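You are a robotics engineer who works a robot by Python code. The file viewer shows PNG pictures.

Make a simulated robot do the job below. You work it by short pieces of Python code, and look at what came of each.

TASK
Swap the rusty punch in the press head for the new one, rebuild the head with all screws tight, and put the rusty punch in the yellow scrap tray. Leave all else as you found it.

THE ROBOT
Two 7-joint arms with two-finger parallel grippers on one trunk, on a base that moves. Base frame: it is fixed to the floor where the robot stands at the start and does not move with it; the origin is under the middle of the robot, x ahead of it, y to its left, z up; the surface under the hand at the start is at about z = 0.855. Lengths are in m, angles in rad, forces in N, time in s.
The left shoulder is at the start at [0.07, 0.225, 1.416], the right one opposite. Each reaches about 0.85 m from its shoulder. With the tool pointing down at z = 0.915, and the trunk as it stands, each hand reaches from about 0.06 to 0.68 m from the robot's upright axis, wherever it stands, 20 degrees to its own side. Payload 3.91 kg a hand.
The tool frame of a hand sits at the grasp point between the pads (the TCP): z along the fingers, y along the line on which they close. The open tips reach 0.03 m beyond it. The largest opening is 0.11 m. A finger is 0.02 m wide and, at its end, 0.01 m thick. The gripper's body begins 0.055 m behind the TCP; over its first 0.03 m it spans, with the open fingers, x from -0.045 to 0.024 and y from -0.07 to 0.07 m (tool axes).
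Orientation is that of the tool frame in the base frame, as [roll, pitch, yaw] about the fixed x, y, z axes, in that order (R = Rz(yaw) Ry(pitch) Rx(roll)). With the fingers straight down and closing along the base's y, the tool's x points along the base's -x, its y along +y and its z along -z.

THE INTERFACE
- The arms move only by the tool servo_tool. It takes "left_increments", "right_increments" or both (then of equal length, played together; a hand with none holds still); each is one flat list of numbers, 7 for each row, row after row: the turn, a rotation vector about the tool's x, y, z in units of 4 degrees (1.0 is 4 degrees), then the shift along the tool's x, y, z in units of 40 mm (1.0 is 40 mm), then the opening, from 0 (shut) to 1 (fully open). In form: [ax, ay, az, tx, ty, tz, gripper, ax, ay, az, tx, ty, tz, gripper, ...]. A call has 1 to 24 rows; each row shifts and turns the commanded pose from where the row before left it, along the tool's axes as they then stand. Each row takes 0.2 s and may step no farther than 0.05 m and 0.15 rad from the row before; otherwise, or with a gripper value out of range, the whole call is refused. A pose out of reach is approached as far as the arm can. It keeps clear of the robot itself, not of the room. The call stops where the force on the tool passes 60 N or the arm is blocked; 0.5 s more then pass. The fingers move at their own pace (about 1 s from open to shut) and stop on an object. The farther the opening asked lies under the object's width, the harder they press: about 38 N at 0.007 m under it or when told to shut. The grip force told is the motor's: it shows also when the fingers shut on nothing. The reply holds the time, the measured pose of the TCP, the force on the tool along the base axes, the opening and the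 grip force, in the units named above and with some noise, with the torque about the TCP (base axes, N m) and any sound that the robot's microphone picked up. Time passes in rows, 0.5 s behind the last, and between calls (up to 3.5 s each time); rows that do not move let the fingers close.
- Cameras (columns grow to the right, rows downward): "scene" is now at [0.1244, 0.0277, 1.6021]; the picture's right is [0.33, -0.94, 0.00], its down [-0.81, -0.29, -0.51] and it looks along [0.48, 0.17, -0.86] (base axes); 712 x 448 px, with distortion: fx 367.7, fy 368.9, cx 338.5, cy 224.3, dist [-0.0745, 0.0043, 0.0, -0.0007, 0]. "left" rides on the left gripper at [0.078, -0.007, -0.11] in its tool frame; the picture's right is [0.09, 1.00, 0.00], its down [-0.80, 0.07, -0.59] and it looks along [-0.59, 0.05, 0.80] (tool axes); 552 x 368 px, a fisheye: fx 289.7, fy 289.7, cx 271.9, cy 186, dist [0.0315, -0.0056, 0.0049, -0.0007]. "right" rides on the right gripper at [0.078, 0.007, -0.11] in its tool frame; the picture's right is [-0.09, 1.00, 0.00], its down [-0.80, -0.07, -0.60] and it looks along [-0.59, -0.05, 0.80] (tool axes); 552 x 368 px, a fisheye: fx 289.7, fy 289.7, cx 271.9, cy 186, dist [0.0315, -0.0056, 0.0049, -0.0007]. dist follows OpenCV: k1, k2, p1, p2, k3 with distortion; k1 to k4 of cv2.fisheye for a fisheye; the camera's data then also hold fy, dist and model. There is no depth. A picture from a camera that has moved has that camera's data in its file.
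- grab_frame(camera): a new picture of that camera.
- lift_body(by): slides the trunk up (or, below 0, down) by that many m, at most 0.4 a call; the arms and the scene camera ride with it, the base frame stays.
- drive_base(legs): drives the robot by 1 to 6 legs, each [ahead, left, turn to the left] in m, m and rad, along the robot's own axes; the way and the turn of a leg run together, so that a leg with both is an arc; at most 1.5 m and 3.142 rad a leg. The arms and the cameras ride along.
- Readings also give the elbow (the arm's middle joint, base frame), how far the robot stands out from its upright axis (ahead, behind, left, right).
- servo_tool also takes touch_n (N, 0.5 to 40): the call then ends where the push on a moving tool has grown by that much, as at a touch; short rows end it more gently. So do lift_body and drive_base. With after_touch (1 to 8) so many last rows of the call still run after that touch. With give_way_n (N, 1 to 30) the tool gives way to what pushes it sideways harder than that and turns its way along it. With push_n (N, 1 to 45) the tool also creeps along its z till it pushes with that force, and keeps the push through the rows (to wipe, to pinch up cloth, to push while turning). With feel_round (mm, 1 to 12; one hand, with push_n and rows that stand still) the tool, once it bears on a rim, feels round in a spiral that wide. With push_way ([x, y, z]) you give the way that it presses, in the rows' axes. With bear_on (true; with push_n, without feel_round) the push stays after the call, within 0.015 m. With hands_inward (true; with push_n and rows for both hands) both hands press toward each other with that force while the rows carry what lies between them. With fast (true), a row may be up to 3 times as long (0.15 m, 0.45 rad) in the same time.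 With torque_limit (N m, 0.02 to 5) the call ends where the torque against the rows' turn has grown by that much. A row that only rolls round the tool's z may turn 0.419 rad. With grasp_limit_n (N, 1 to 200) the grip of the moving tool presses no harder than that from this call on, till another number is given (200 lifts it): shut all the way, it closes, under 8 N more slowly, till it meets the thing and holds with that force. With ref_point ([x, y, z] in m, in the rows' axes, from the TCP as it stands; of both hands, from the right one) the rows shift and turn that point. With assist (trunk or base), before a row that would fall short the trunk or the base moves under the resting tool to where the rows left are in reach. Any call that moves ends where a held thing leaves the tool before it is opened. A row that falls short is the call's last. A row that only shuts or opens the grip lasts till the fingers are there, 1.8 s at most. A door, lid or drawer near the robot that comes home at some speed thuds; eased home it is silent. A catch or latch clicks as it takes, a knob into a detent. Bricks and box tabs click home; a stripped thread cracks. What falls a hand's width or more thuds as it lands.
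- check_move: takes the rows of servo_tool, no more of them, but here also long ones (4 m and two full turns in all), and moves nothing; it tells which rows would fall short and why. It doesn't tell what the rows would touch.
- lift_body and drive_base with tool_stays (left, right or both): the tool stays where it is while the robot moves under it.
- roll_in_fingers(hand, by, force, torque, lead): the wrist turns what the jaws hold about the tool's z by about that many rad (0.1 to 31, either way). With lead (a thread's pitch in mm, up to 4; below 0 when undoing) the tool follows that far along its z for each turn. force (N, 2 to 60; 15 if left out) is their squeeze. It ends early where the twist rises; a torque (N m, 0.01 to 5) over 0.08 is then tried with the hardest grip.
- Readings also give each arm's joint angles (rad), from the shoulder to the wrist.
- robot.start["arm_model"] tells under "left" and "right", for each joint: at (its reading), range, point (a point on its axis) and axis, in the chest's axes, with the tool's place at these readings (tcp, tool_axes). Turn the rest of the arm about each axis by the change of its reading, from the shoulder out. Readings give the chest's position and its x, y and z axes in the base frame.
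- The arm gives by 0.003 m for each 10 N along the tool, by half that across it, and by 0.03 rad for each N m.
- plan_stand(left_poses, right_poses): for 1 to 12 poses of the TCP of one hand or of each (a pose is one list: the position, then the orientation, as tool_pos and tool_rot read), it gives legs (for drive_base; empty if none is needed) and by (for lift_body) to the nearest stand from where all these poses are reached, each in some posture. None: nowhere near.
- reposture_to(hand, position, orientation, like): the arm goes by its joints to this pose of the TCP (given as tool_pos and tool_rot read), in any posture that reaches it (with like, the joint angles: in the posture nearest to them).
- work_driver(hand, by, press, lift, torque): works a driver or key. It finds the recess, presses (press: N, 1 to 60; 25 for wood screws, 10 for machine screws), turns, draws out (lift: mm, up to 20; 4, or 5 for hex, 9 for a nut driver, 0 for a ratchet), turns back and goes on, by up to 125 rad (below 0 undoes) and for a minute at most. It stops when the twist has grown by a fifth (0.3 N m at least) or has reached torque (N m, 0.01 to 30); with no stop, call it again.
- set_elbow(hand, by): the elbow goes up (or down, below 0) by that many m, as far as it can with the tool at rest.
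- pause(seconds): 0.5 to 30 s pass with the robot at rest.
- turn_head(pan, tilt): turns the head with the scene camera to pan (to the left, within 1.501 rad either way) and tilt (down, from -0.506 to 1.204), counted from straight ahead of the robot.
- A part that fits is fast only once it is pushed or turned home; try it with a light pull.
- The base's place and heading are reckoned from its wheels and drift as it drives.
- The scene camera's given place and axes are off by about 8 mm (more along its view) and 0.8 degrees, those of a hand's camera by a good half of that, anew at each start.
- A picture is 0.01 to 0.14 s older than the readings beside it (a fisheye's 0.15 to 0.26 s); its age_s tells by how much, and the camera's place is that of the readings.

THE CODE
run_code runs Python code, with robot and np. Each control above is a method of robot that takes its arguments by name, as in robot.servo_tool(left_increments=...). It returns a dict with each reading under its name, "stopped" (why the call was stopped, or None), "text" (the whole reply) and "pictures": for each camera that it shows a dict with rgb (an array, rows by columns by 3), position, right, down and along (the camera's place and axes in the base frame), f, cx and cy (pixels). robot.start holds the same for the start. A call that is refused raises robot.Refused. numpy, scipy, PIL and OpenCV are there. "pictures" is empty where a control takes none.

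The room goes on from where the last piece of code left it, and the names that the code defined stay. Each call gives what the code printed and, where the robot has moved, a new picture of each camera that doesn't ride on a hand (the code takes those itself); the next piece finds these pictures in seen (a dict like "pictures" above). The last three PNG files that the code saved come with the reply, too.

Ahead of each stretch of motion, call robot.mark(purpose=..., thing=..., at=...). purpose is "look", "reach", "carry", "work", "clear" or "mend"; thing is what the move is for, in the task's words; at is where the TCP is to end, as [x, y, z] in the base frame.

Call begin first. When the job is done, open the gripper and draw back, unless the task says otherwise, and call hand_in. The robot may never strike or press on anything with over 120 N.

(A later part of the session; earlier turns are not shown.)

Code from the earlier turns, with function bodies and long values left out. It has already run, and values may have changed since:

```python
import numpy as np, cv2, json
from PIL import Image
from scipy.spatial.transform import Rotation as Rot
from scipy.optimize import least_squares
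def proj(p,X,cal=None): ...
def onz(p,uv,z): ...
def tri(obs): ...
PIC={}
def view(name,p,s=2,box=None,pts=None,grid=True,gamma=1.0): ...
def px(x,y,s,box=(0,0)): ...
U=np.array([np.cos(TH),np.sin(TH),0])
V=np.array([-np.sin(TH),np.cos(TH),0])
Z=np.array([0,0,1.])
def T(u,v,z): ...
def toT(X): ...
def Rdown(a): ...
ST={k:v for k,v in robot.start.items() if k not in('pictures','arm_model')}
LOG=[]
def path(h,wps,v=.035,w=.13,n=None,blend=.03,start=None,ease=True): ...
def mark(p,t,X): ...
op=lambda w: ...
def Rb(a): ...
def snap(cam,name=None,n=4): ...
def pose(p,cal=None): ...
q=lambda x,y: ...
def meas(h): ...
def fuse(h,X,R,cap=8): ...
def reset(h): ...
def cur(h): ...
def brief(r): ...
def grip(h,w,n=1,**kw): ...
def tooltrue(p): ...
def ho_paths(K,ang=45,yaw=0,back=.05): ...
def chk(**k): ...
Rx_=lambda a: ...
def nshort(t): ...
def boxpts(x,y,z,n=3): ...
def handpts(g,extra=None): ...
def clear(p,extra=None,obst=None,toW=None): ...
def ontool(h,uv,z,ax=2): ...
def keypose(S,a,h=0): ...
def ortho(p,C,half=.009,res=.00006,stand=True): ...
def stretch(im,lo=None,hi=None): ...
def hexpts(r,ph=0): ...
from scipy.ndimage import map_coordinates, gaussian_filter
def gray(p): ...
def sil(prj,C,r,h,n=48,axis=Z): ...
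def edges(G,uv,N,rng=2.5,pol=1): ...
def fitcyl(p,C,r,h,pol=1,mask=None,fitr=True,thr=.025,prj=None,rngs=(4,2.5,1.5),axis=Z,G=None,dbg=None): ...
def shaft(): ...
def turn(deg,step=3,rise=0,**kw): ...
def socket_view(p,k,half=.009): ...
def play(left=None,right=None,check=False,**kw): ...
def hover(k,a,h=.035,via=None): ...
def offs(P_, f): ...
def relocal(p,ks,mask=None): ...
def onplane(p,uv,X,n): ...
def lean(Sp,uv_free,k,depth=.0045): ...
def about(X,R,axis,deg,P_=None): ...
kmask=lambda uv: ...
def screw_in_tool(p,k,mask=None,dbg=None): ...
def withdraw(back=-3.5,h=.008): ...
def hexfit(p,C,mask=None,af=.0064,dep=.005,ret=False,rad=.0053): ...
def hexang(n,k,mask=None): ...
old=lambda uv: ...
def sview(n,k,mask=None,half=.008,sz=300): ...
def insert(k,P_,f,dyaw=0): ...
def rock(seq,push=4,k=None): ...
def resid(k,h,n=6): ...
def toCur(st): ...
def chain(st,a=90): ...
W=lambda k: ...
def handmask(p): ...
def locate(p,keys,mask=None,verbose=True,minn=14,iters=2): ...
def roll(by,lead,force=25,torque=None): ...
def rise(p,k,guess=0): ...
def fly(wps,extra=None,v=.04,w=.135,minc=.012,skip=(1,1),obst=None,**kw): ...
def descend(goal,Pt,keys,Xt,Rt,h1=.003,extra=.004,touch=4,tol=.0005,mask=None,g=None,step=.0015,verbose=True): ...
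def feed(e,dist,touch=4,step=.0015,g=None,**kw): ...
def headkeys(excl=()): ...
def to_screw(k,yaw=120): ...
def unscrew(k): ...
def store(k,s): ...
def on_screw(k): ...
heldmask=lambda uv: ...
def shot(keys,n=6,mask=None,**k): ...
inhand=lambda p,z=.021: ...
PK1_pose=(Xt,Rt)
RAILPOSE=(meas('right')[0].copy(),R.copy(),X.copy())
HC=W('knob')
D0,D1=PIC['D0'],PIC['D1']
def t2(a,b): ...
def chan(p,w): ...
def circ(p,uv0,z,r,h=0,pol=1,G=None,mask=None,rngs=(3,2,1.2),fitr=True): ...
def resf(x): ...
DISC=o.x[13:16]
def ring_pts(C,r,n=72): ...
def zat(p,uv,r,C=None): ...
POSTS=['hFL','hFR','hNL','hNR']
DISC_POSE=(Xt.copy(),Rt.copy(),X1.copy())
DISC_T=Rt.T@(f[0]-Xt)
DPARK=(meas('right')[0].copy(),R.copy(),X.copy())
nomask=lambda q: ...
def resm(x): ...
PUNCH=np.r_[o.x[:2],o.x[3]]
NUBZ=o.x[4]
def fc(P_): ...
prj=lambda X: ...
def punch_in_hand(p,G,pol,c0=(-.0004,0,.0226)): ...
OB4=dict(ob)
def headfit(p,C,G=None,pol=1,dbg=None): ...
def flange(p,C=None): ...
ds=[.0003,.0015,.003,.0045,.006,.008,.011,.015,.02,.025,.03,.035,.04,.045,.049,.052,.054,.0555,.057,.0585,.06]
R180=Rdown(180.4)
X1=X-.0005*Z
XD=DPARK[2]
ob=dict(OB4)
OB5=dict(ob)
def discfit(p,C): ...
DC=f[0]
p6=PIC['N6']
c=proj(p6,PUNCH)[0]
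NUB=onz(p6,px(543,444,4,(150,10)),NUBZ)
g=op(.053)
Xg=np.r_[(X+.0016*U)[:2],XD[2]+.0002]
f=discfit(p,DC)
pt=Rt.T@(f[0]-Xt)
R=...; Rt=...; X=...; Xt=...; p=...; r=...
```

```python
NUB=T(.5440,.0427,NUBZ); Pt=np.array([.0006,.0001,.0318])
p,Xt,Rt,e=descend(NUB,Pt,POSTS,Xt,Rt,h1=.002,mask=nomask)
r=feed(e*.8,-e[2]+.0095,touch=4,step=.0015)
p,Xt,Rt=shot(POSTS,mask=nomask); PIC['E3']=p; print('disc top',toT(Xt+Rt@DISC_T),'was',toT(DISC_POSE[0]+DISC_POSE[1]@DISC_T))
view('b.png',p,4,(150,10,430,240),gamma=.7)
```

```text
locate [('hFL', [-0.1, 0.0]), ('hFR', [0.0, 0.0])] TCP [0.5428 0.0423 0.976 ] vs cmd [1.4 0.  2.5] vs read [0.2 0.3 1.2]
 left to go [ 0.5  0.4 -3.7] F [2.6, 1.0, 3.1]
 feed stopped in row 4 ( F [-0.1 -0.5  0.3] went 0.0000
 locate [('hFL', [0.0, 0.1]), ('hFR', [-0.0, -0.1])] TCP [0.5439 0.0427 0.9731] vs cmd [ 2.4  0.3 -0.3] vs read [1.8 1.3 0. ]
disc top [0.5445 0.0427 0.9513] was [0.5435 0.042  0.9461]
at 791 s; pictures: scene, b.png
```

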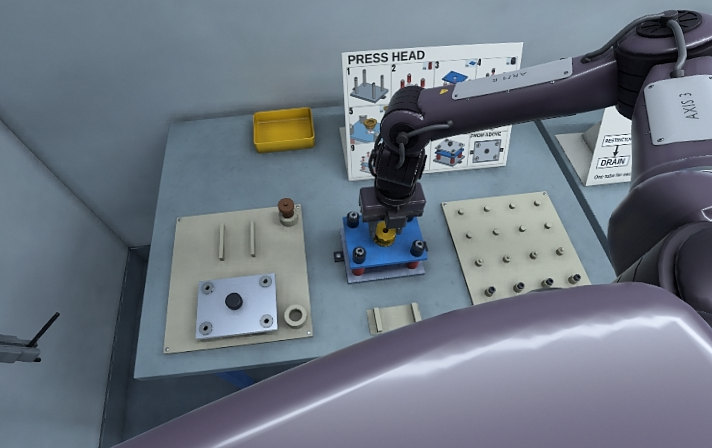

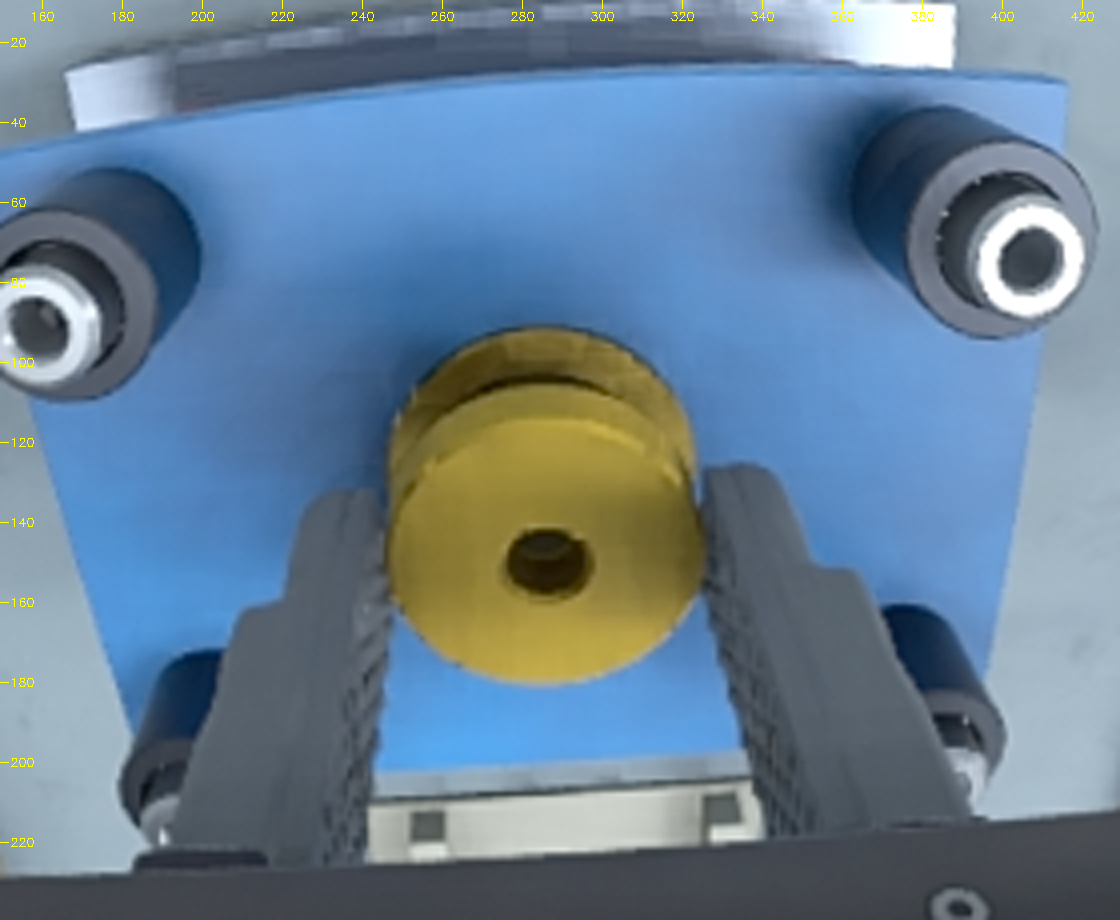

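```python
ks=list(PIC.keys())[-8:]; print(ks)
prev=[k for k in ks if k.startswith('R')]
ims=[view(None,PIC[k],7,(240,85,332,190),gamma=.6,grid=False) for k in ('D3','E2',prev[-2],'E3')]
Image.fromarray(np.vstack([np.hstack(ims[:2]),np.hstack(ims[2:])])).save('a.png')
s=snap('scene','S75',6); view('b.png',s,14,(355,200,420,265),gamma=.8)
view('c.png',PIC['N6'],14,(250,78,322,145),gamma=.8)
print(LOG[-1] if LOG else '')
```

```text
['N6', 'E0', 'E1', 'R145', 'E2', 'R147', 'R148', 'E3']
{'stopped': "stopped in row 4 (right hand): the force on the tool changed by as much as was asked; the commanded pose now lies on the row's line, as far along as the tool got", 'text': "time_s: 791.4\nleft_tool_pos: [0.1005, 0.715, 1.0789]\nleft_tool_rot: [-3.017, 0.327, 2.592]\nleft_force: [-0.2, -0.7, -0.3]\nleft_wrist_torque: [0.01, 0.0, 0.03]\nleft_opening: 0.0047\nleft_gripper_force: 37.9\nleft_joint angles: [1.667, 1.44, -1.941, 1.822, -1.169, 0.267, 0.737]\nleft_elbow: [-0.2126, 0.6716, 1.4123]\nright_tool_pos: [0.4952, 0.2243, 0.9731]\nright_tool_rot: [-3.139, 0.003, 0.355]\nright_force: [0.1, -0.5, 0.3]\nright_wrist_torque: [0.01, 0.01, 0.01]\nright_opening: 0.0428\nright_gripper_force: 22.6\nright_joint angles: [1.484, 0.939, -2.058, 1.789, -1.03, -0.166, -0.459]\nright_elbow: [0.4871, -0.0206, 1.3848]\nright joints allow a turn about the tool's z of: [3.491, -2.618]\ntrunk travel left (down, up): [-0.907, 0.033]\nrobot x, y, heading: [0.0054, 0.1788, 0.65]\nstands out: [0.519, 0.265, 0.585, 0.533]\nchest position: [0.0037, 0.1858, 1.4132]\nchest axes: [[0.7957, 0.6057, -0.0034], [-0.6057, 0.7957, -0.0006], [0.0024, 0.0026, 1.0]]\nhead pan, tilt: [-0.421, 1.033]\nstops so far: 1, the hardest at 64 N\nstopped in row 4 (right hand): the force on the tool changed by as much as was asked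; the commanded pose now lies on the row's line, as far along as the tool got", 'time_s': 791.4, 'left_tool_pos': [0.1005, 0.715, 1.0789], 'left_tool_rot': [-3.017, 0.327, 2.592], 'left_force': [-0.2, -0.7, -0.3], 'left_wrist_torque': [0.01, 0.0, 0.03], 'left_opening': 0.0047, 'left_gripper_force': 37.9, 'left_joint angles': [1.667, 1.44, -1.941, 1.822, -1.169, 0.267, 0.737], 'left_elbow': [-0.2126, 0.6716, 1.4123], 'right_tool_pos': [0.4952, 0.2243, 0.9731], 'right_tool_rot': [-3.139, 0.003, 0.355], 'right_force': [0.1, -0.5, 0.3], 'right_wrist_torque': [0.01, 0.01, 0.01], 'right_opening': 0.0428, 'right_gripper_force': 22.6, 'right_joint angles': [1.484, 0.939, -2.058, 1.789, -1.03, -0.166, -0.459], 'right_elbow': [0.4871, -0.0206, 1.3848], "right joints allow a turn about the tool's z of": [3.491, -2.618], 'trunk travel left (down, up)': [-0.907, 0.033], 'robot x, y, heading': [0.0054, 0.1788, 0.65], 'stands out': [0.519, 0.265, 0.585, 0.533], 'chest position': [0.0037, 0.1858, 1.4132], 'chest axes': [[0.7957, 0.6057, -0.0034], [-0.6057, 0.7957, -0.0006], [0.0024, 0.0026, 1.0]], 'head pan, tilt': [-0.421, 1.033], 'stops so far': '1, the hardest at 64 N', 'stopped in row 4 (right hand)': "the force on the tool changed by as much as was asked; the commanded pose now lies on the row's line, as far along as the tool got"}
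at 791 s; pictures: a.png, b.png, c.png
```

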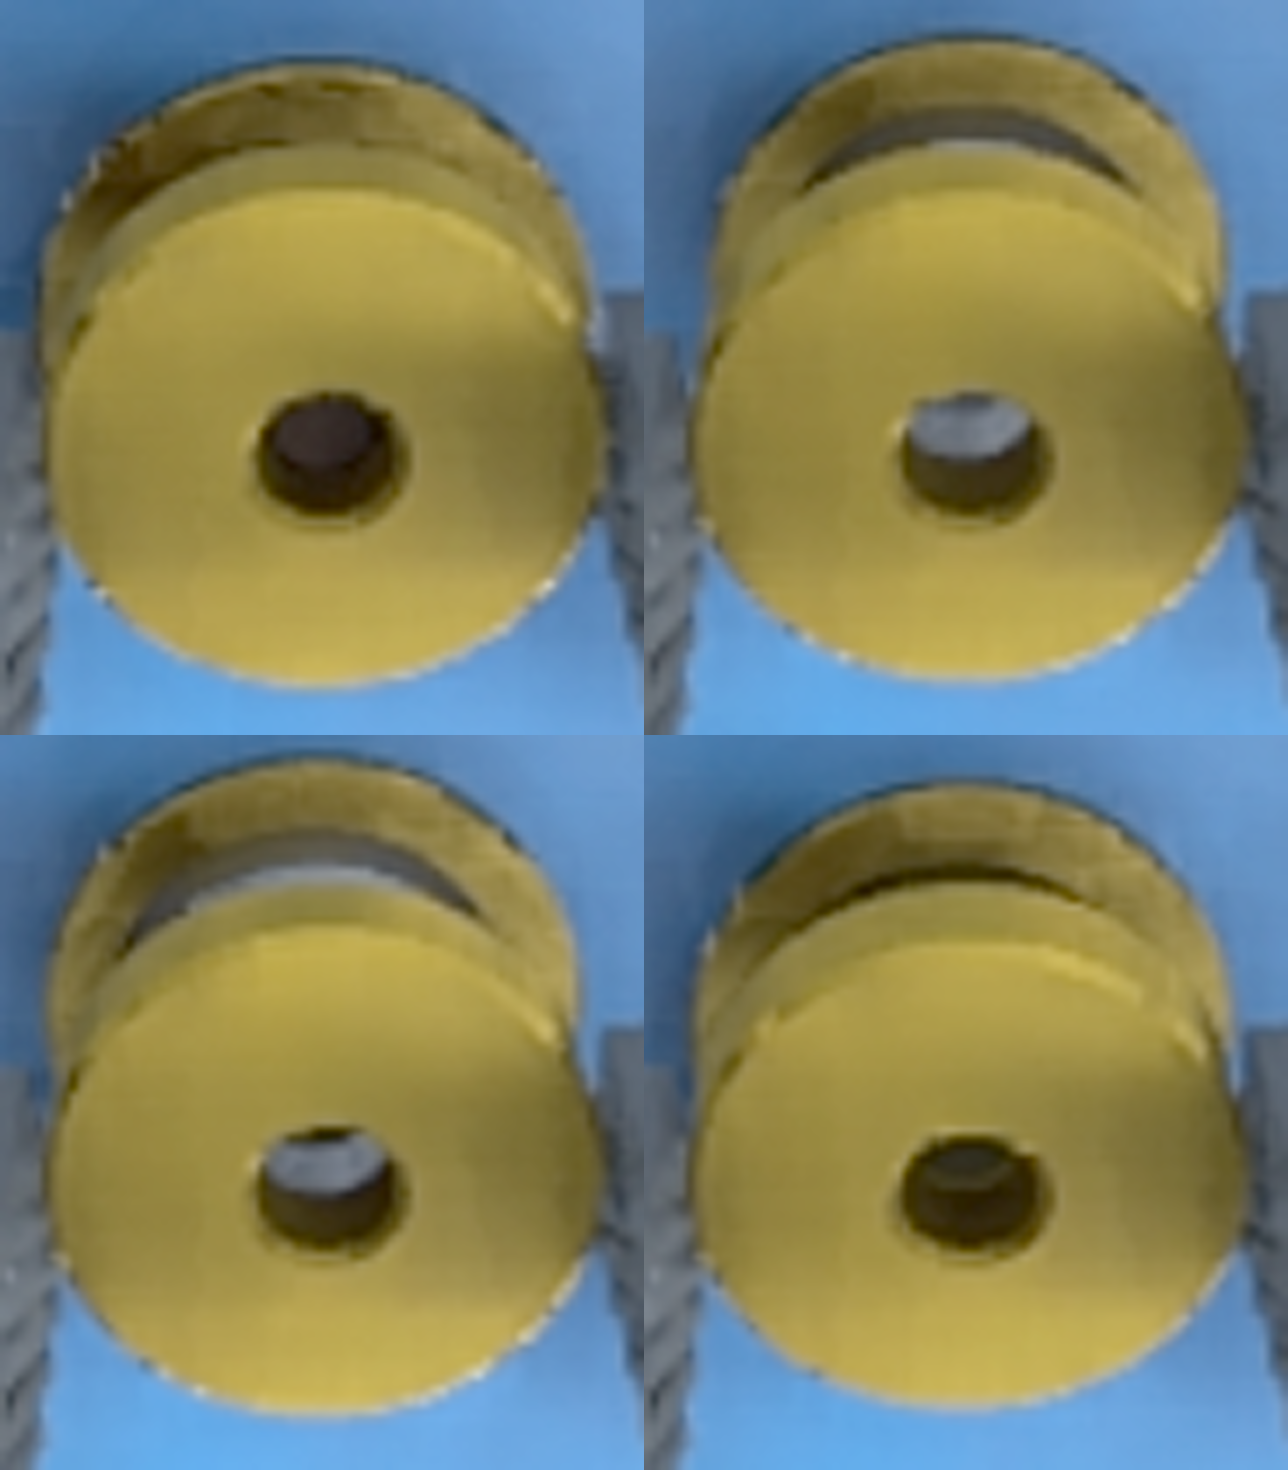

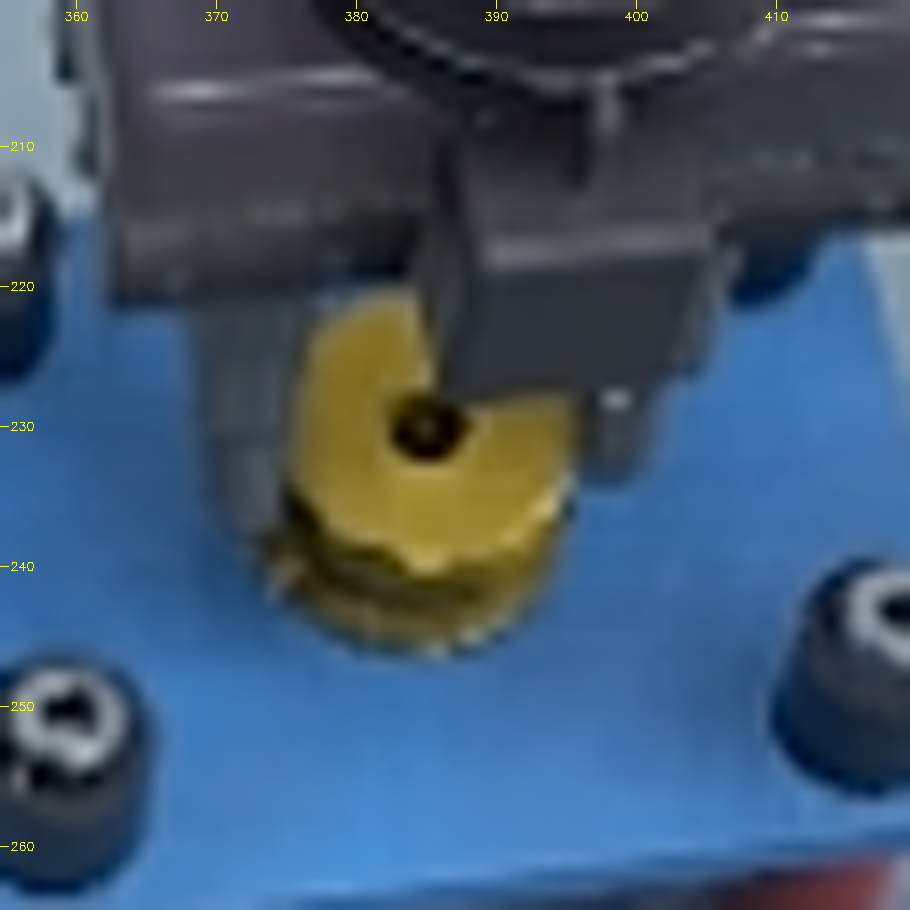

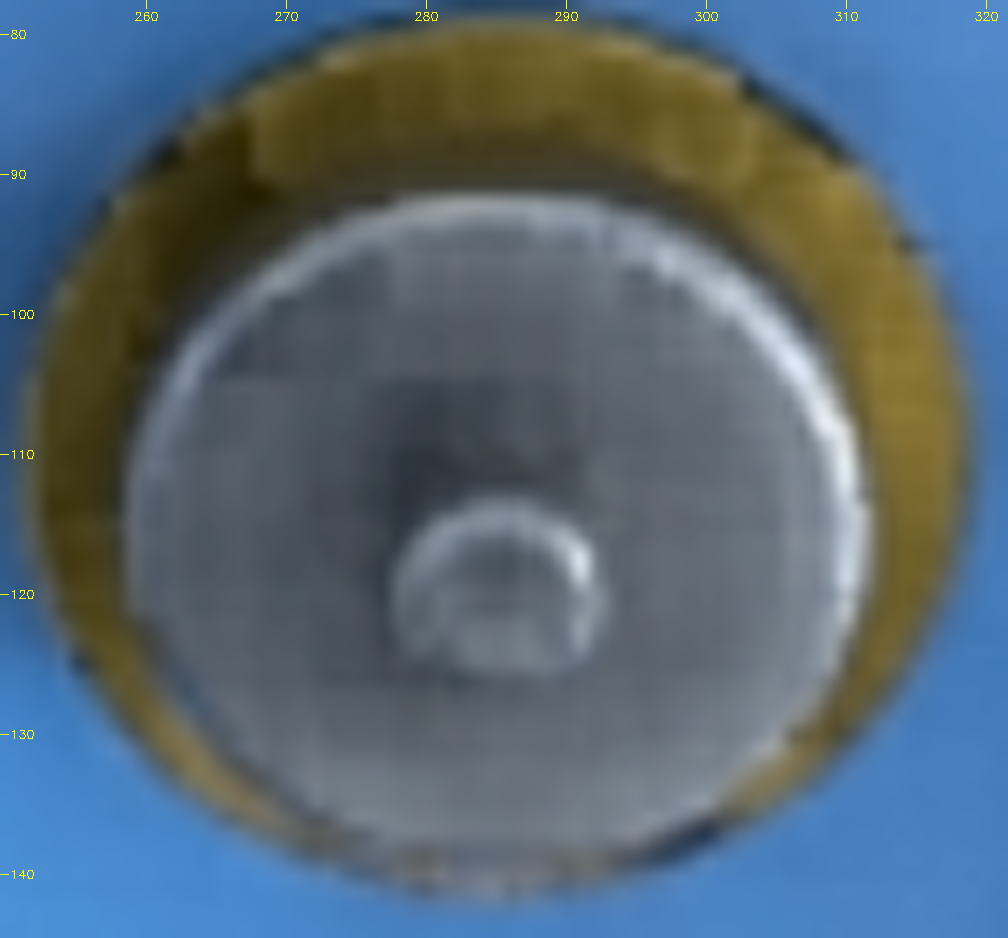

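```python
mark('mend','yellow disc',DISC+.0218*Z)
X,R=cur('right'); Pc=np.array([.0006,0,.027]); C=X+R@Pc
rows=[]
for a,d in ((1.7,0),(3.4,.0003),(5,.0008),(5,.002),(5,.0035),(5,.005),(5,.0065),(5,.008),(5,.009)):
    R1=Rot.from_rotvec(np.radians(a)*V).as_matrix()@R; rows.append((C-d*Z-R1@Pc,R1,0))
r=play(right=rows,touch_n=6,free=False,quiet=True); print(brief(r))
p,Xt,Rt=shot(POSTS,mask=nomask); PIC['E4']=p; print('disc mid',toT(Xt+Rt@Pc),'was',toT(DISC_POSE[0]+DISC_POSE[1]@Pc))
view('b.png',p,4,(150,10,430,240),gamma=.7)
```

```text
t=793.6 stopped=stopped in row 8 (right hand): the force on the tool changed by as much as was asked; the commanded pose now lies on the row's line, as far along as the tool got
 l T[0.3393 0.6374 1.0787] err[-0.6 -0.2 -0.3]/[-0.1 -0.   0. ] yaw -51.5 z[ 0.101 -0.327 -0.94 ] F[-0.2 -0.5  0.2] M[-0.01 -0.03  0.02] op 0.0047 gf 38
 r T[0.5448 0.0418 0.9698] err[ 1.  -0.6  0. ]/[ 0.2 -0.1 -0. ] yaw -179.6 z[-0.085  0.005 -0.996] F[ 0.4 -0.1  0.3] M[0.01 0.05 0.  ] op 0.0428 gf 21
 locate [('hFL', [0.0, 0.1]), ('hFR', [0.0, -0.1])] TCP [0.545  0.0426 0.9697] vs cmd [ 1.1  0.2 -0.1] vs read [ 0.1  0.8 -0.1]
disc mid [0.5433 0.0426 0.9428] was [0.5435 0.042  0.9409]
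at 794 s; pictures: scene, b.png
```

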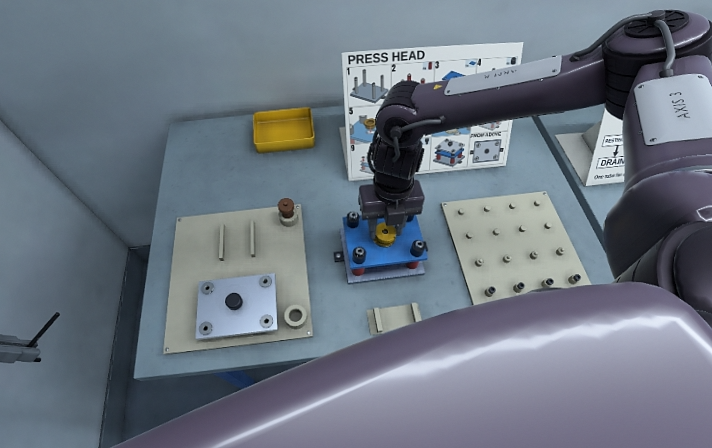

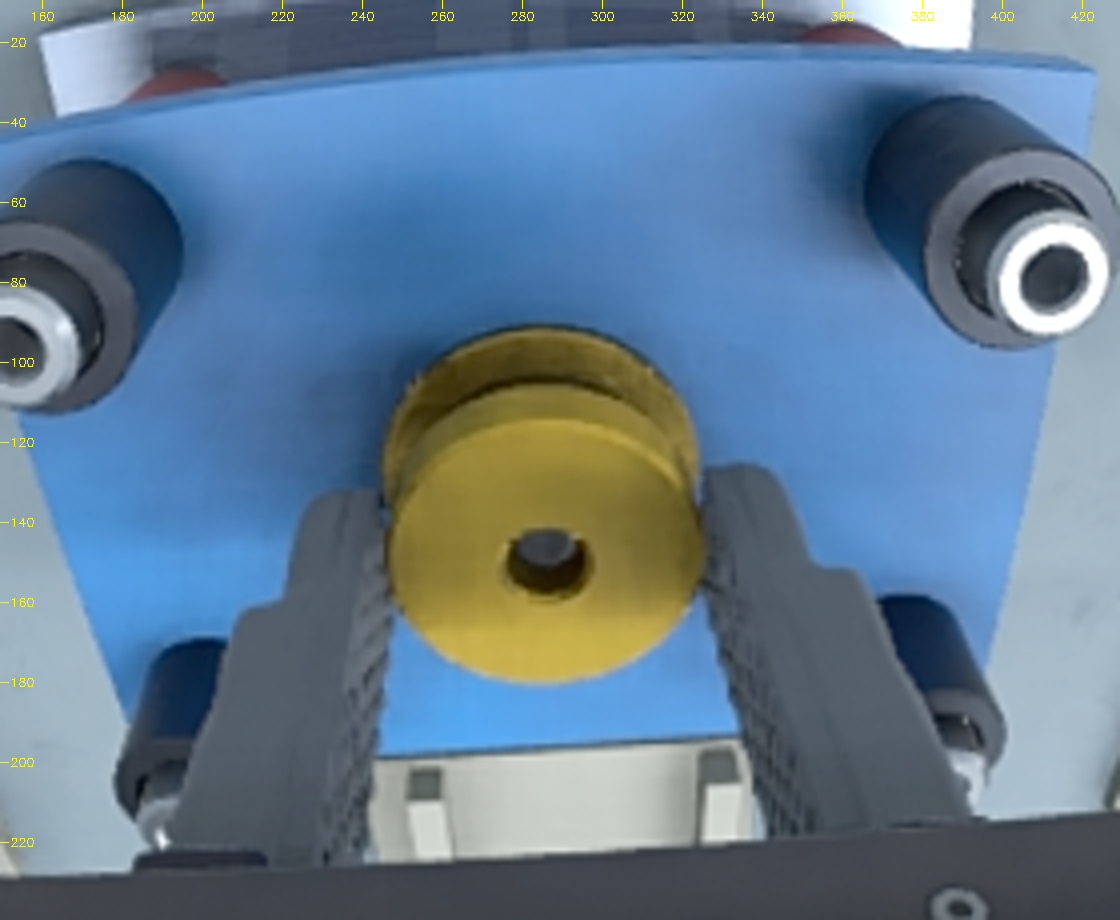

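```python
X,R=cur('right'); mark('clear','yellow disc',X+.035*Z); g=op(.056)
X1=X-.001*Z
r=play(right=[(X1,R,0),(X1,R,op(.047)),(X1,R,g),(X1,R,g)],free=False,quiet=True); print(brief(r))
p,Xt,Rt=shot(POSTS,mask=nomask); PIC['E5']=p
ov=lambda p:np.vstack([proj(p,ring_pts(DISC,.0217)),proj(p,ring_pts(DISC-.01*Z,.0217)),proj(p,ring_pts(DISC,.0055,24))])
view('a.png',p,8,(235,80,340,195),gamma=.7,pts=ov(p))
mark('reach','top plate',RAILPOSE[0])
r=fly([(np.r_[HC[:2],1.003],R180,op(.055)),(T(.525,.135,1.02),R180,op(.052))],obst=OB5,v=.03,minc=.005,skip=(2,0)); print(brief(r))
p,Xt,Rt=shot(POSTS,mask=nomask); PIC['E6']=p
Image.fromarray(np.hstack([view(None,q,7,(360,30,460,125),gamma=.7,pts=ov(q)) for q in (D0,p)])).save('b.png')
```

```text
t=794.4 stopped=None
 l T[0.3392 0.6376 1.0787] err[-0.6 -0.  -0.3]/[-0.1 -0.   0. ] yaw -51.5 z[ 0.101 -0.327 -0.94 ] F[-0.   0.5 -0.4] M[ 0.02  0.02 -0.01] op 0.0047 gf 38
 r T[0.5448 0.0431 0.9685] err[ 1.   0.7 -0.3]/[ 0.1 -0.1 -0.1] yaw -179.7 z[-0.085  0.002 -0.996] F[ 0.5  0.  -0.1] M[ 0.01 -0.01  0.01] op 0.0557 gf 0
 locate [('hFL', [0.0, -0.0]), ('hFR', [0.0, 0.0])] TCP [0.5448 0.0436 0.9685] vs cmd [ 0.9  1.2 -0.3] vs read [-0.   0.5  0. ]
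t=796.3 stopped=None
 l T[0.3392 0.6378 1.0789] err[-0.7  0.2 -0.1]/[-0.1 -0.   0. ] yaw -51.5 z[ 0.101 -0.327 -0.94 ] F[ 0.4 -0.   0.3] M[-0.02 -0.02 -0.02] op 0.0047 gf 38
 r T[0.5268 0.1371 1.0205] err[1.2 1.4 0.3]/[-0.1 -0.1 -0. ] yaw -179.7 z[ 0.003 -0.003 -1.   ] F[ 0.9 -0.2 -0.2] M[0.   0.   0.02] op 0.0520 gf 0
 locate [('hFL', [0.2, -0.1]), ('hFR', [-0.1, -0.0]), ('hNR', [-0.2, 0.2])] TCP [0.5267 0.1361 1.0193] vs cmd [ 1.1  0.4 -0.9] vs read [-0.1 -1.  -1.2]
at 796 s; pictures: scene, a.png, b.png
```

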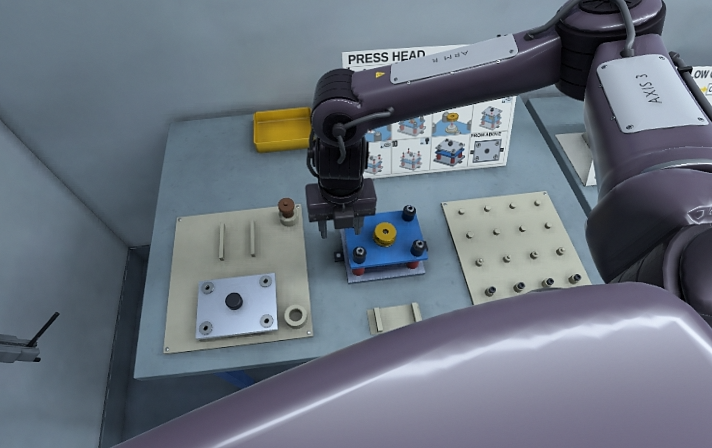

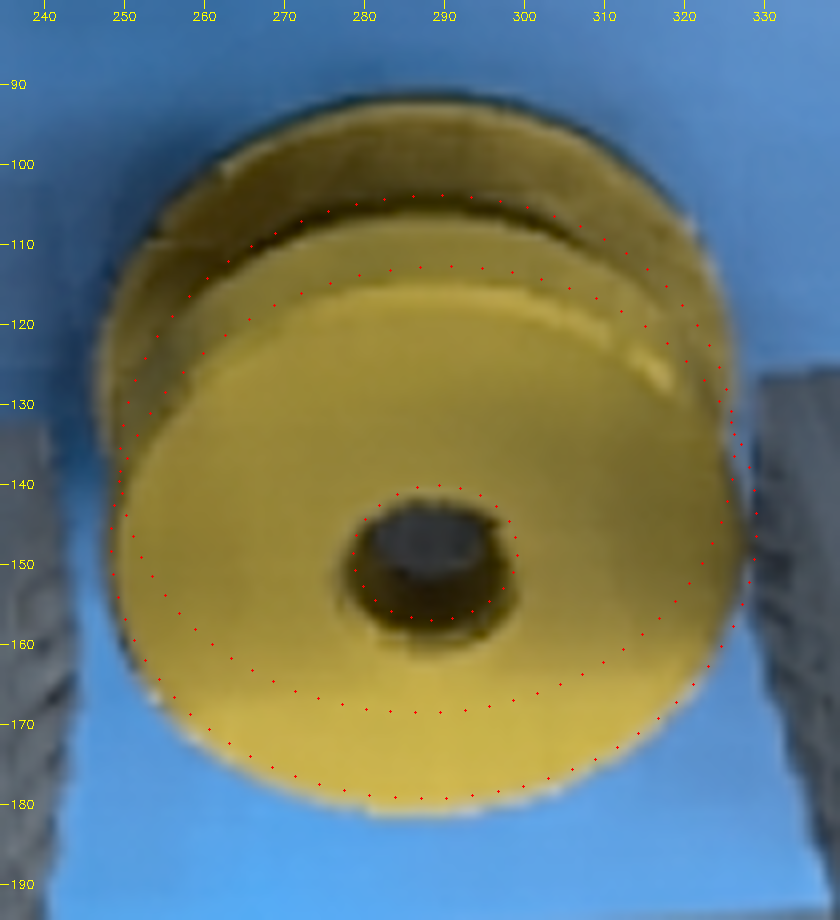

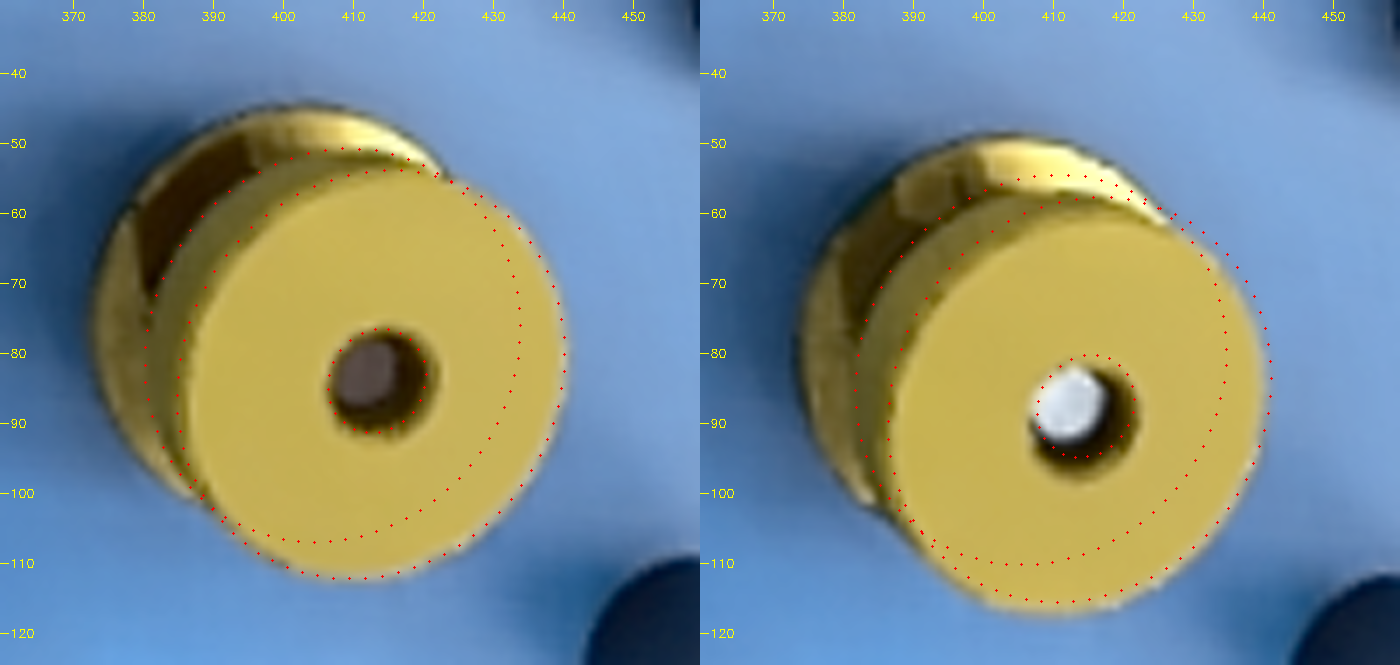

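```python
def dcen(p):
    c=proj(p,DISC)[0]; hm=handmask(p)
    if c[0]>350: m=lambda q:((q-c)@np.array([.8,.6])<-6)
    else: m=lambda q:hm(q)|(q[:,1]<c[1])
    f=fitcyl(p,DISC,.0217,0,pol=1,G=chan(p,[-.7,-.3,1]),mask=m,rngs=(5,3,1.5),fitr=False); return proj(p,f[0])[0],f[2:]
for a,b in (('D0','D1'),('D0','D2'),('E6','E5')):
    ua,fa=dcen(PIC[a]); ub,fb=dcen(PIC[b]); X,res=tri([(PIC[a],ua),(PIC[b],ub)]); print(a,b,toT(X),res,fa,fb)
s=snap('scene','S76',6)
Image.fromarray(np.hstack([view(None,q,12,(362,210,410,258),gamma=.8) for q in (PIC['S70'],s)])).save('a.png')
```

```text
D0 D1 [0.5434 0.0421 0.9463] [array([-0. , -0.1]), array([0. , 0.1])] (27, 0.009418456713650287) (24, 0.11258294024925772)
D0 D2 [0.5434 0.042  0.946 ] [array([-0.1, -0.2]), array([0.1, 0.3])] (27, 0.009418456713650287) (24, 0.003135532178213683)
E6 E5 [0.542  0.0427 0.9462] [array([-0.1, -0.1]), array([0.1, 0.1])] (28, 0.029045956387824243) (25, 0.12625313646622144)
at 796 s; pictures: a.png
```

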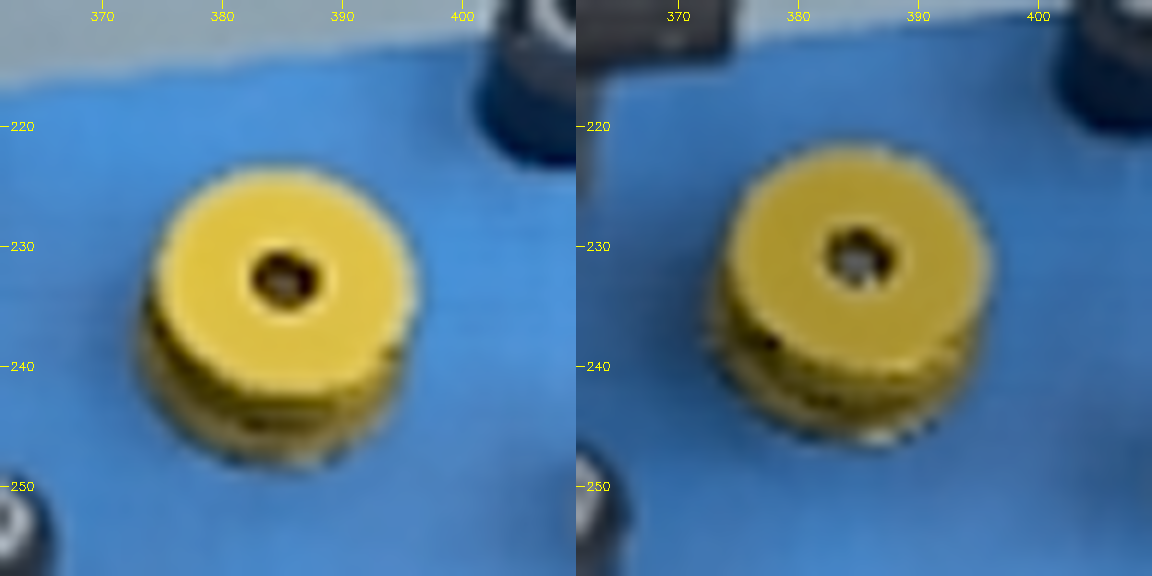

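```python
def knobfit(p,C):
    return fitcyl(p,C,.0155,.014,pol=1,mask=handmask(p),rngs=(5,3,1.5))
def knobtool(p,z=.0133):
    return fitcyl(p,np.array([0,0,z]),.0155,.014,pol=1,mask=handmask(p),prj=prj,axis=-Z,rngs=(6,3,1.5))
for k in ('PK1','PK2','PK5','PK6'): f=knobtool(PIC[k]); print(k,f[0].round(4),np.round(f[1:],4))
Xt,Rt=tooltrue(PIC['PK6']); KN=Xt+Rt@knobtool(PIC['PK6'],.0126)[0]; print(toT(KN),toT(RAILPOSE[0]))
g=op(.048); ob={k:v for k,v in OB5.items() if k!='plate'}
r=fly([(np.r_[KN[:2],.995]-.01*V,R180,g),(KN+.042*Z,R180,g)],obst=ob,v=.04); print(brief(r))
p=snap('right','K0',6); Xt,Rt=tooltrue(p); f=knobfit(p,KN); print(toT(f[0]),f[1:],'in tool',Rt.T@(f[0]-Xt)); KN=f[0]
view('a.png',p,2.5)
```

```text
Traceback (most recent call last):
  File "code131", line 5, in <module>
    for k in ('PK1','PK2','PK5','PK6'): f=knobtool(PIC[k]); print(k,f[0].round(4),np.round(f[1:],4))
                                                   ~~~^^^
KeyError: 'PK1'
at 796 s; pictures: none, as the robot has not moved
```

```python
for k in ('PK0','PK1','PK2','PK3','PK4'):
    if k not in PIC and k in globals(): PIC[k]=globals()[k]
for k in ('PK1','PK2','PK5','PK6'): f=knobtool(PIC[k]); print(k,f[0].round(4),np.round(f[1:],4))
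Xt,Rt=tooltrue(PIC['PK6']); KN=Xt+Rt@knobtool(PIC['PK6'],.0126)[0]; print(toT(KN),toT(RAILPOSE[0]))
g=op(.048); ob={k:v for k,v in OB5.items() if k!='plate'}
r=fly([(np.r_[KN[:2],.995]-.01*V,R180,g),(KN+.042*Z,R180,g)],obst=ob,v=.04); print(brief(r))
p=snap('right','K0',6); Xt,Rt=tooltrue(p); f=knobfit(p,KN); print(toT(f[0]),f[1:],'in tool',Rt.T@(f[0]-Xt)); KN=f[0]
view('a.png',p,2.5)
```

```text
PK1 [-0.0004 -0.0001  0.0133] [ 0.0155 37.      0.1117]
PK2 [-0.0005 -0.0001  0.0133] [ 0.0155 35.      0.1197]
PK5 [-0.0005 -0.      0.0133] [ 0.0154 33.      0.1314]
PK6 [-0.0018  0.0028  0.0133] [ 0.0156 38.      0.1296]
[0.4461 0.3575 0.911 ] [0.4479 0.3591 0.9237]
t=798.5 stopped=None
 l T[0.3392 0.6378 1.0788] err[-0.7  0.1 -0.2]/[-0.1 -0.   0. ] yaw -51.5 z[ 0.101 -0.327 -0.94 ] F[ 0.5  0.4 -0.4] M[ 0.02 -0.01 -0.01] op 0.0047 gf 38
 r T[0.4455 0.3578 0.9544] err[-0.4  0.2  1.1]/[ 0.2  0.  -0.1] yaw -179.8 z[-0.001  0.004 -1.   ] F[ 0.4 -0.6  0.2] M[ 0.02 -0.04  0.02] op 0.0489 gf 0
[0.4477 0.3595 0.911 ] (np.float64(0.01529913227523213), 47, 0.12094202624374034) in tool [ 0.0017 -0.0005  0.0425]
at 798 s; pictures: scene, a.png
```

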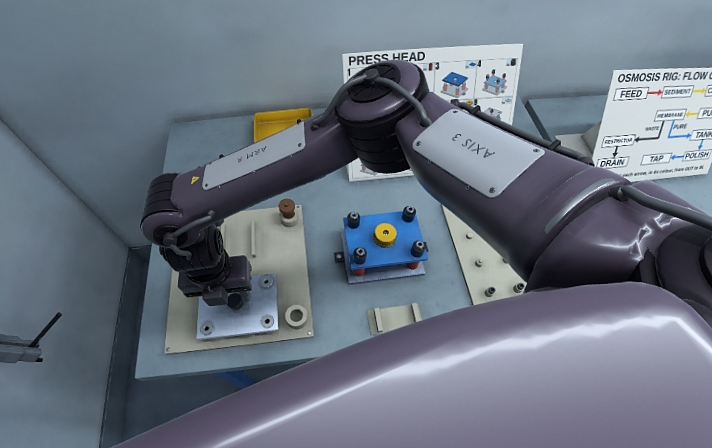

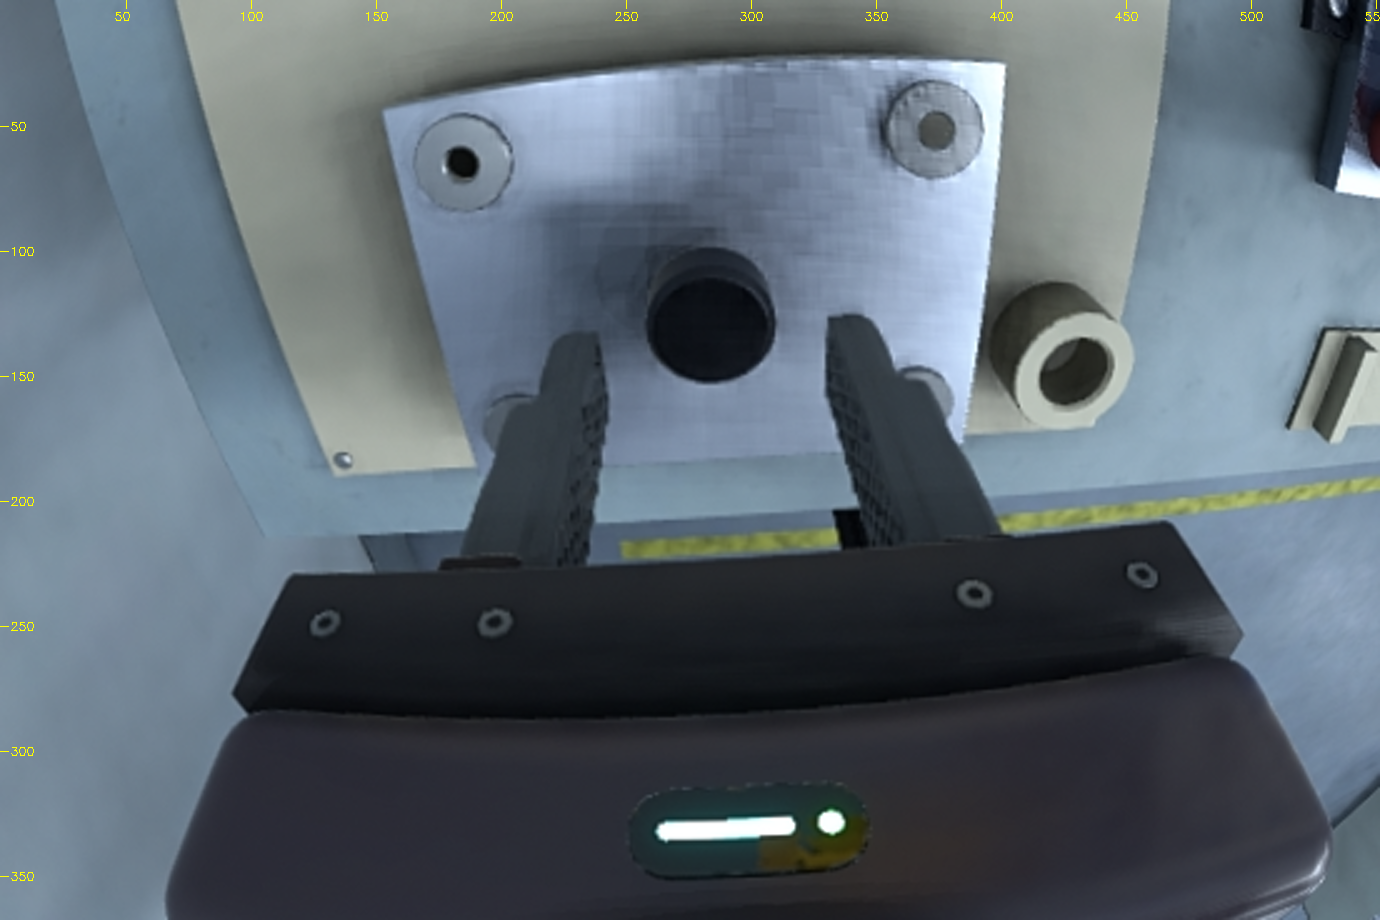

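```python
X,R=cur('right'); g=op(.044)
Xg=np.r_[(X+.0016*U+.0004*V)[:2],.9236]
r=play(right=path('right',[(np.r_[Xg[:2],Xg[2]+.014],R180,g),(Xg,R180,g)],v=.011,blend=.005),free=False,touch_n=5,quiet=True); print(brief(r))
p=snap('right','K1',6); f=knobtool(p); print('knob in tool',f[0],f[1:])
if np.linalg.norm(f[0][:2])<.003 and not r['stopped']:
    X,R=cur('right'); X1=X+.8*(R@np.r_[f[0][:2]-np.array([-.0004,0]),0])
    r=play(right=[(X1,R,op(.036)),(X1,R,0),(X1,R,0),(X1,R,0),(X1,R,0)],free=False,grasp_limit_n=200,quiet=True); print(brief(r))
    p=snap('right','K2',6); print('knob in tool',knobtool(p)[0])
    a=view(None,PIC['PK1'],2.5,(100,0,460,230),grid=False); b=view(None,p,2.5,(100,0,460,230),grid=False)
    Image.fromarray(np.vstack([a,b])).save('a.png')
```

```text
t=800.2 stopped=None
 l T[0.3391 0.638  1.0786] err[-0.8  0.4 -0.4]/[-0.1 -0.   0. ] yaw -51.5 z[ 0.101 -0.327 -0.94 ] F[-0.3 -0.8 -0.6] M[0.02 0.   0.  ] op 0.0047 gf 38
 r T[0.4468 0.359  0.9227] err[-0.7  1.  -0.9]/[ 0.   0.2 -0.1] yaw -179.7 z[-0.004  0.001 -1.   ] F[ 0.7  0.6 -0.7] M[ 0.02 -0.02  0.01] op 0.0444 gf 0
knob in tool [-0.      0.0007  0.0133] (np.float64(0.01530500044830138), 42, 0.15719397812179947)
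t=802.0 stopped=None
 l T[0.3392 0.6381 1.0786] err[-0.7  0.4 -0.4]/[-0.1 -0.   0. ] yaw -51.5 z[ 0.101 -0.327 -0.94 ] F[ 0.8  0.2 -0.5] M[ 0.01 -0.    0.02] op 0.0047 gf 38
 r T[0.4487 0.3575 0.9224] err[ 0.8  0.  -1.2]/[-0.   0.2 -0.1] yaw -179.7 z[-0.004 -0.001 -1.   ] F[ 2.3  1.9 -0.4] M[ 0.06 -0.09 -0.02] op 0.0313 gf 38
knob in tool [-0.0029  0.      0.0133]
at 802 s; pictures: scene, a.png
```

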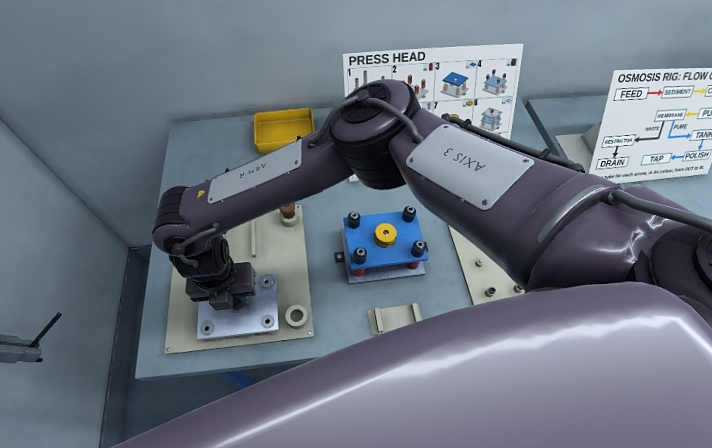

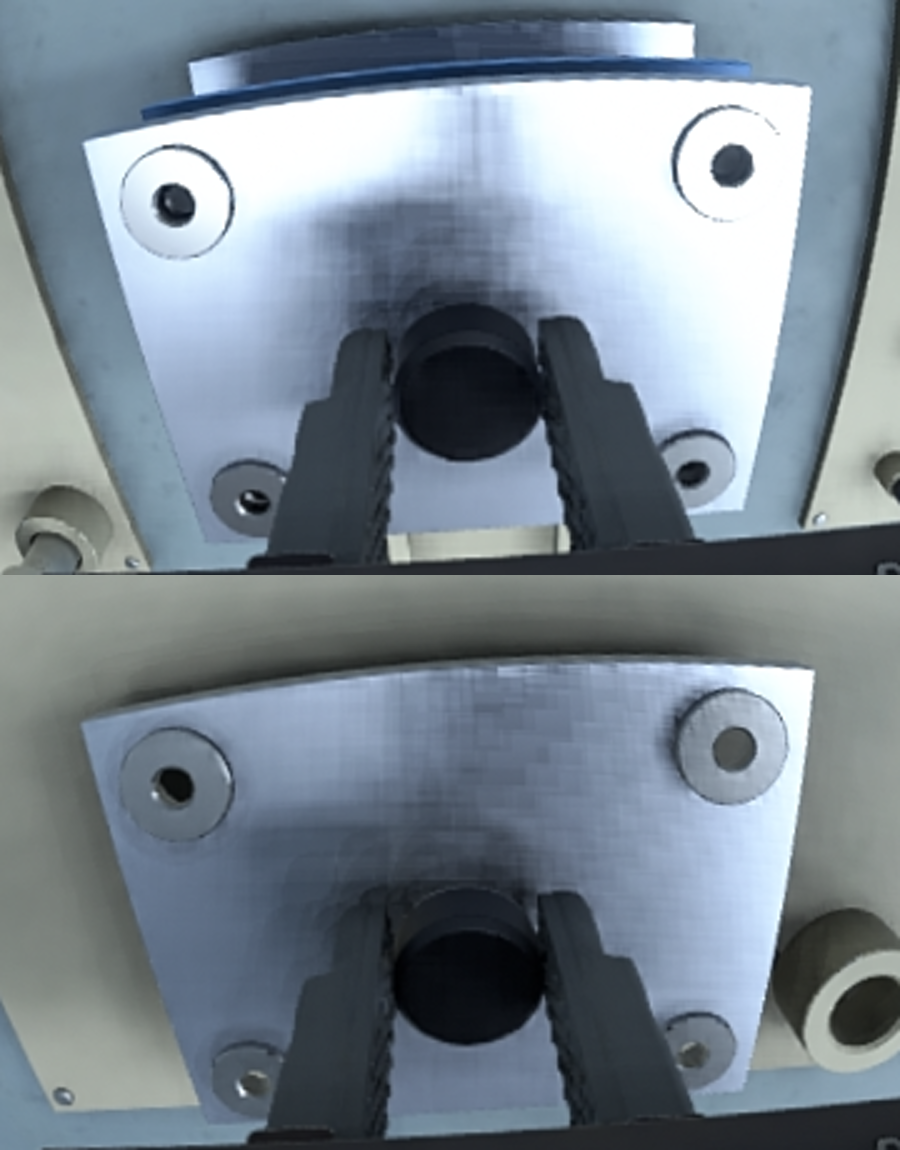

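```python
X,R=cur('right'); mark('carry','top plate',PK1_pose[0])
r=play(right=path('right',[(X+.035*Z,R180,0)],v=.008),free=False,touch_n=14,quiet=True); print(brief(r))
p=snap('right','K3',8)
def cedges(p,uv,N,rng):
    I3=gaussian_filter((p['rgb'].astype(float)/255)**.8,(.5,.5,0))
    s=np.arange(-rng,rng+.01,.125); Pn=uv[:,None,:]+s[None,:,None]*N[:,None,:]
    D=sum(np.gradient(map_coordinates(I3[...,c],[Pn[...,1],Pn[...,0]],order=3,mode='nearest'),.125,axis=1)**2 for c in range(3))**.5
    j=D.argmax(1); st=D.max(1); ok=(j>0)&(j<len(s)-1)
    return uv+s[j][:,None]*N,st*ok
WL={'FL':(.0418,-.0597),'FR':(.0418,.0597),'NL':(-.0418,-.0597),'NR':(-.0418,.0597)}
def platemodel(a=.0615,b=.0795):
    P_=[];Tn=[];L=[]
    for t in np.linspace(-.93,.93,24):
        P_+=[(a,t*b,0),(-a,t*b,0),(t*a,b,0),(t*a,-b,0)]; Tn+=[(0,1,0),(0,1,0),(1,0,0),(1,0,0)]; L+=['e']*4
    for k,(x,y) in WL.items():
        for th in np.arange(0,2*np.pi,np.pi/10):
            P_.append((x+.0047*np.cos(th),y+.0047*np.sin(th),-.003)); Tn.append((-np.sin(th),np.cos(th),0)); L.append(k)
    for th in np.linspace(.55*np.pi,1.45*np.pi,14):
        P_.append((.0155*np.cos(th),.0155*np.sin(th),-.0268)); Tn.append((-np.sin(th),np.cos(th),0)); L.append('k')
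    return np.array(P_),np.array(Tn,float),np.array(L)
def platefit(p,x0=None,use=('e','k','FL','FR','NL','NR'),dbg=None):
    P_,Tn,L=platemodel(); x=np.array([0,0,0,-.0005,0,.040]) if x0 is None else x0.copy(); hm=handmask(p)
    tf=lambda x,P_:P_@Rot.from_rotvec(x[:3]).as_matrix().T+x[3:]
    for rg in (4,2.5,1.5):
        uv=prj(tf(x,P_)); t=prj(tf(x,P_+1e-4*Tn))-uv; t/=np.linalg.norm(t,axis=1)[:,None]; N=np.c_[t[:,1],-t[:,0]]
        E,st=cedges(p,uv,N,rg); ok=(st>.03)&~hm(uv)&np.isin(L,use)
        o=least_squares(lambda x:((prj(tf(x,P_))-E)*N).sum(1)[ok],x,loss='cauchy',f_scale=.4,x_scale=[.01]*3+[.001]*3); x=o.x
    if dbg is not None: dbg.append(prj(tf(x,P_))[ok])
    return x,float(np.median(np.abs(o.fun))),int(ok.sum())
dbg=[]
for k in ('PK1','PK2','PK3','PK4','PK5','K2','K3'):
    x,m,n=platefit(PIC[k],dbg=dbg); print(k,np.degrees(x[:3]).round(2),(x[3:]*1e3).round(1),round(m,2),n)
view('a.png',p,3,(100,0,460,230),pts=dbg[-1])
```

```text
t=804.1 stopped=None
 l T[0.3393 0.6381 1.0785] err[-0.6  0.5 -0.5]/[-0.1 -0.   0. ] yaw -51.5 z[ 0.101 -0.327 -0.94 ] F[ 0.8 -0.3  0. ] M[ 0.03 -0.01  0.01] op 0.0047 gf 38
 r T[0.4478 0.357  0.9575] err[-0.1 -0.5 -1.1]/[-0.2  0.2  0.1] yaw -179.5 z[-0.004 -0.003 -1.   ] F[-0.8 -0.1 -5.8] M[-0.01 -0.04  0.  ] op 0.0313 gf 38
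PK1 [ 0.31  0.55 -0.03] [-1.3  0.1 40.3] 0.27 126
PK2 [ 0.43  0.45 -0.  ] [-1.4  0.2 40.2] 0.22 124
PK3 [ 0.9  -0.33  0.05] [-1.5  0.3 39.9] 0.19 113
PK4 [ 0.95 -0.15  0.04] [-1.5  0.4 39.9] 0.17 112
PK5 [ 1.04 -0.18  0.04] [-1.5  0.5 39.9] 0.17 112
K2 [0.87 0.19 0.07] [-2.7  0.3 38.7] 0.18 116
K3 [0.51 0.16 0.09] [-2.8  0.  38.9] 0.27 112
at 804 s; pictures: scene, a.png
```

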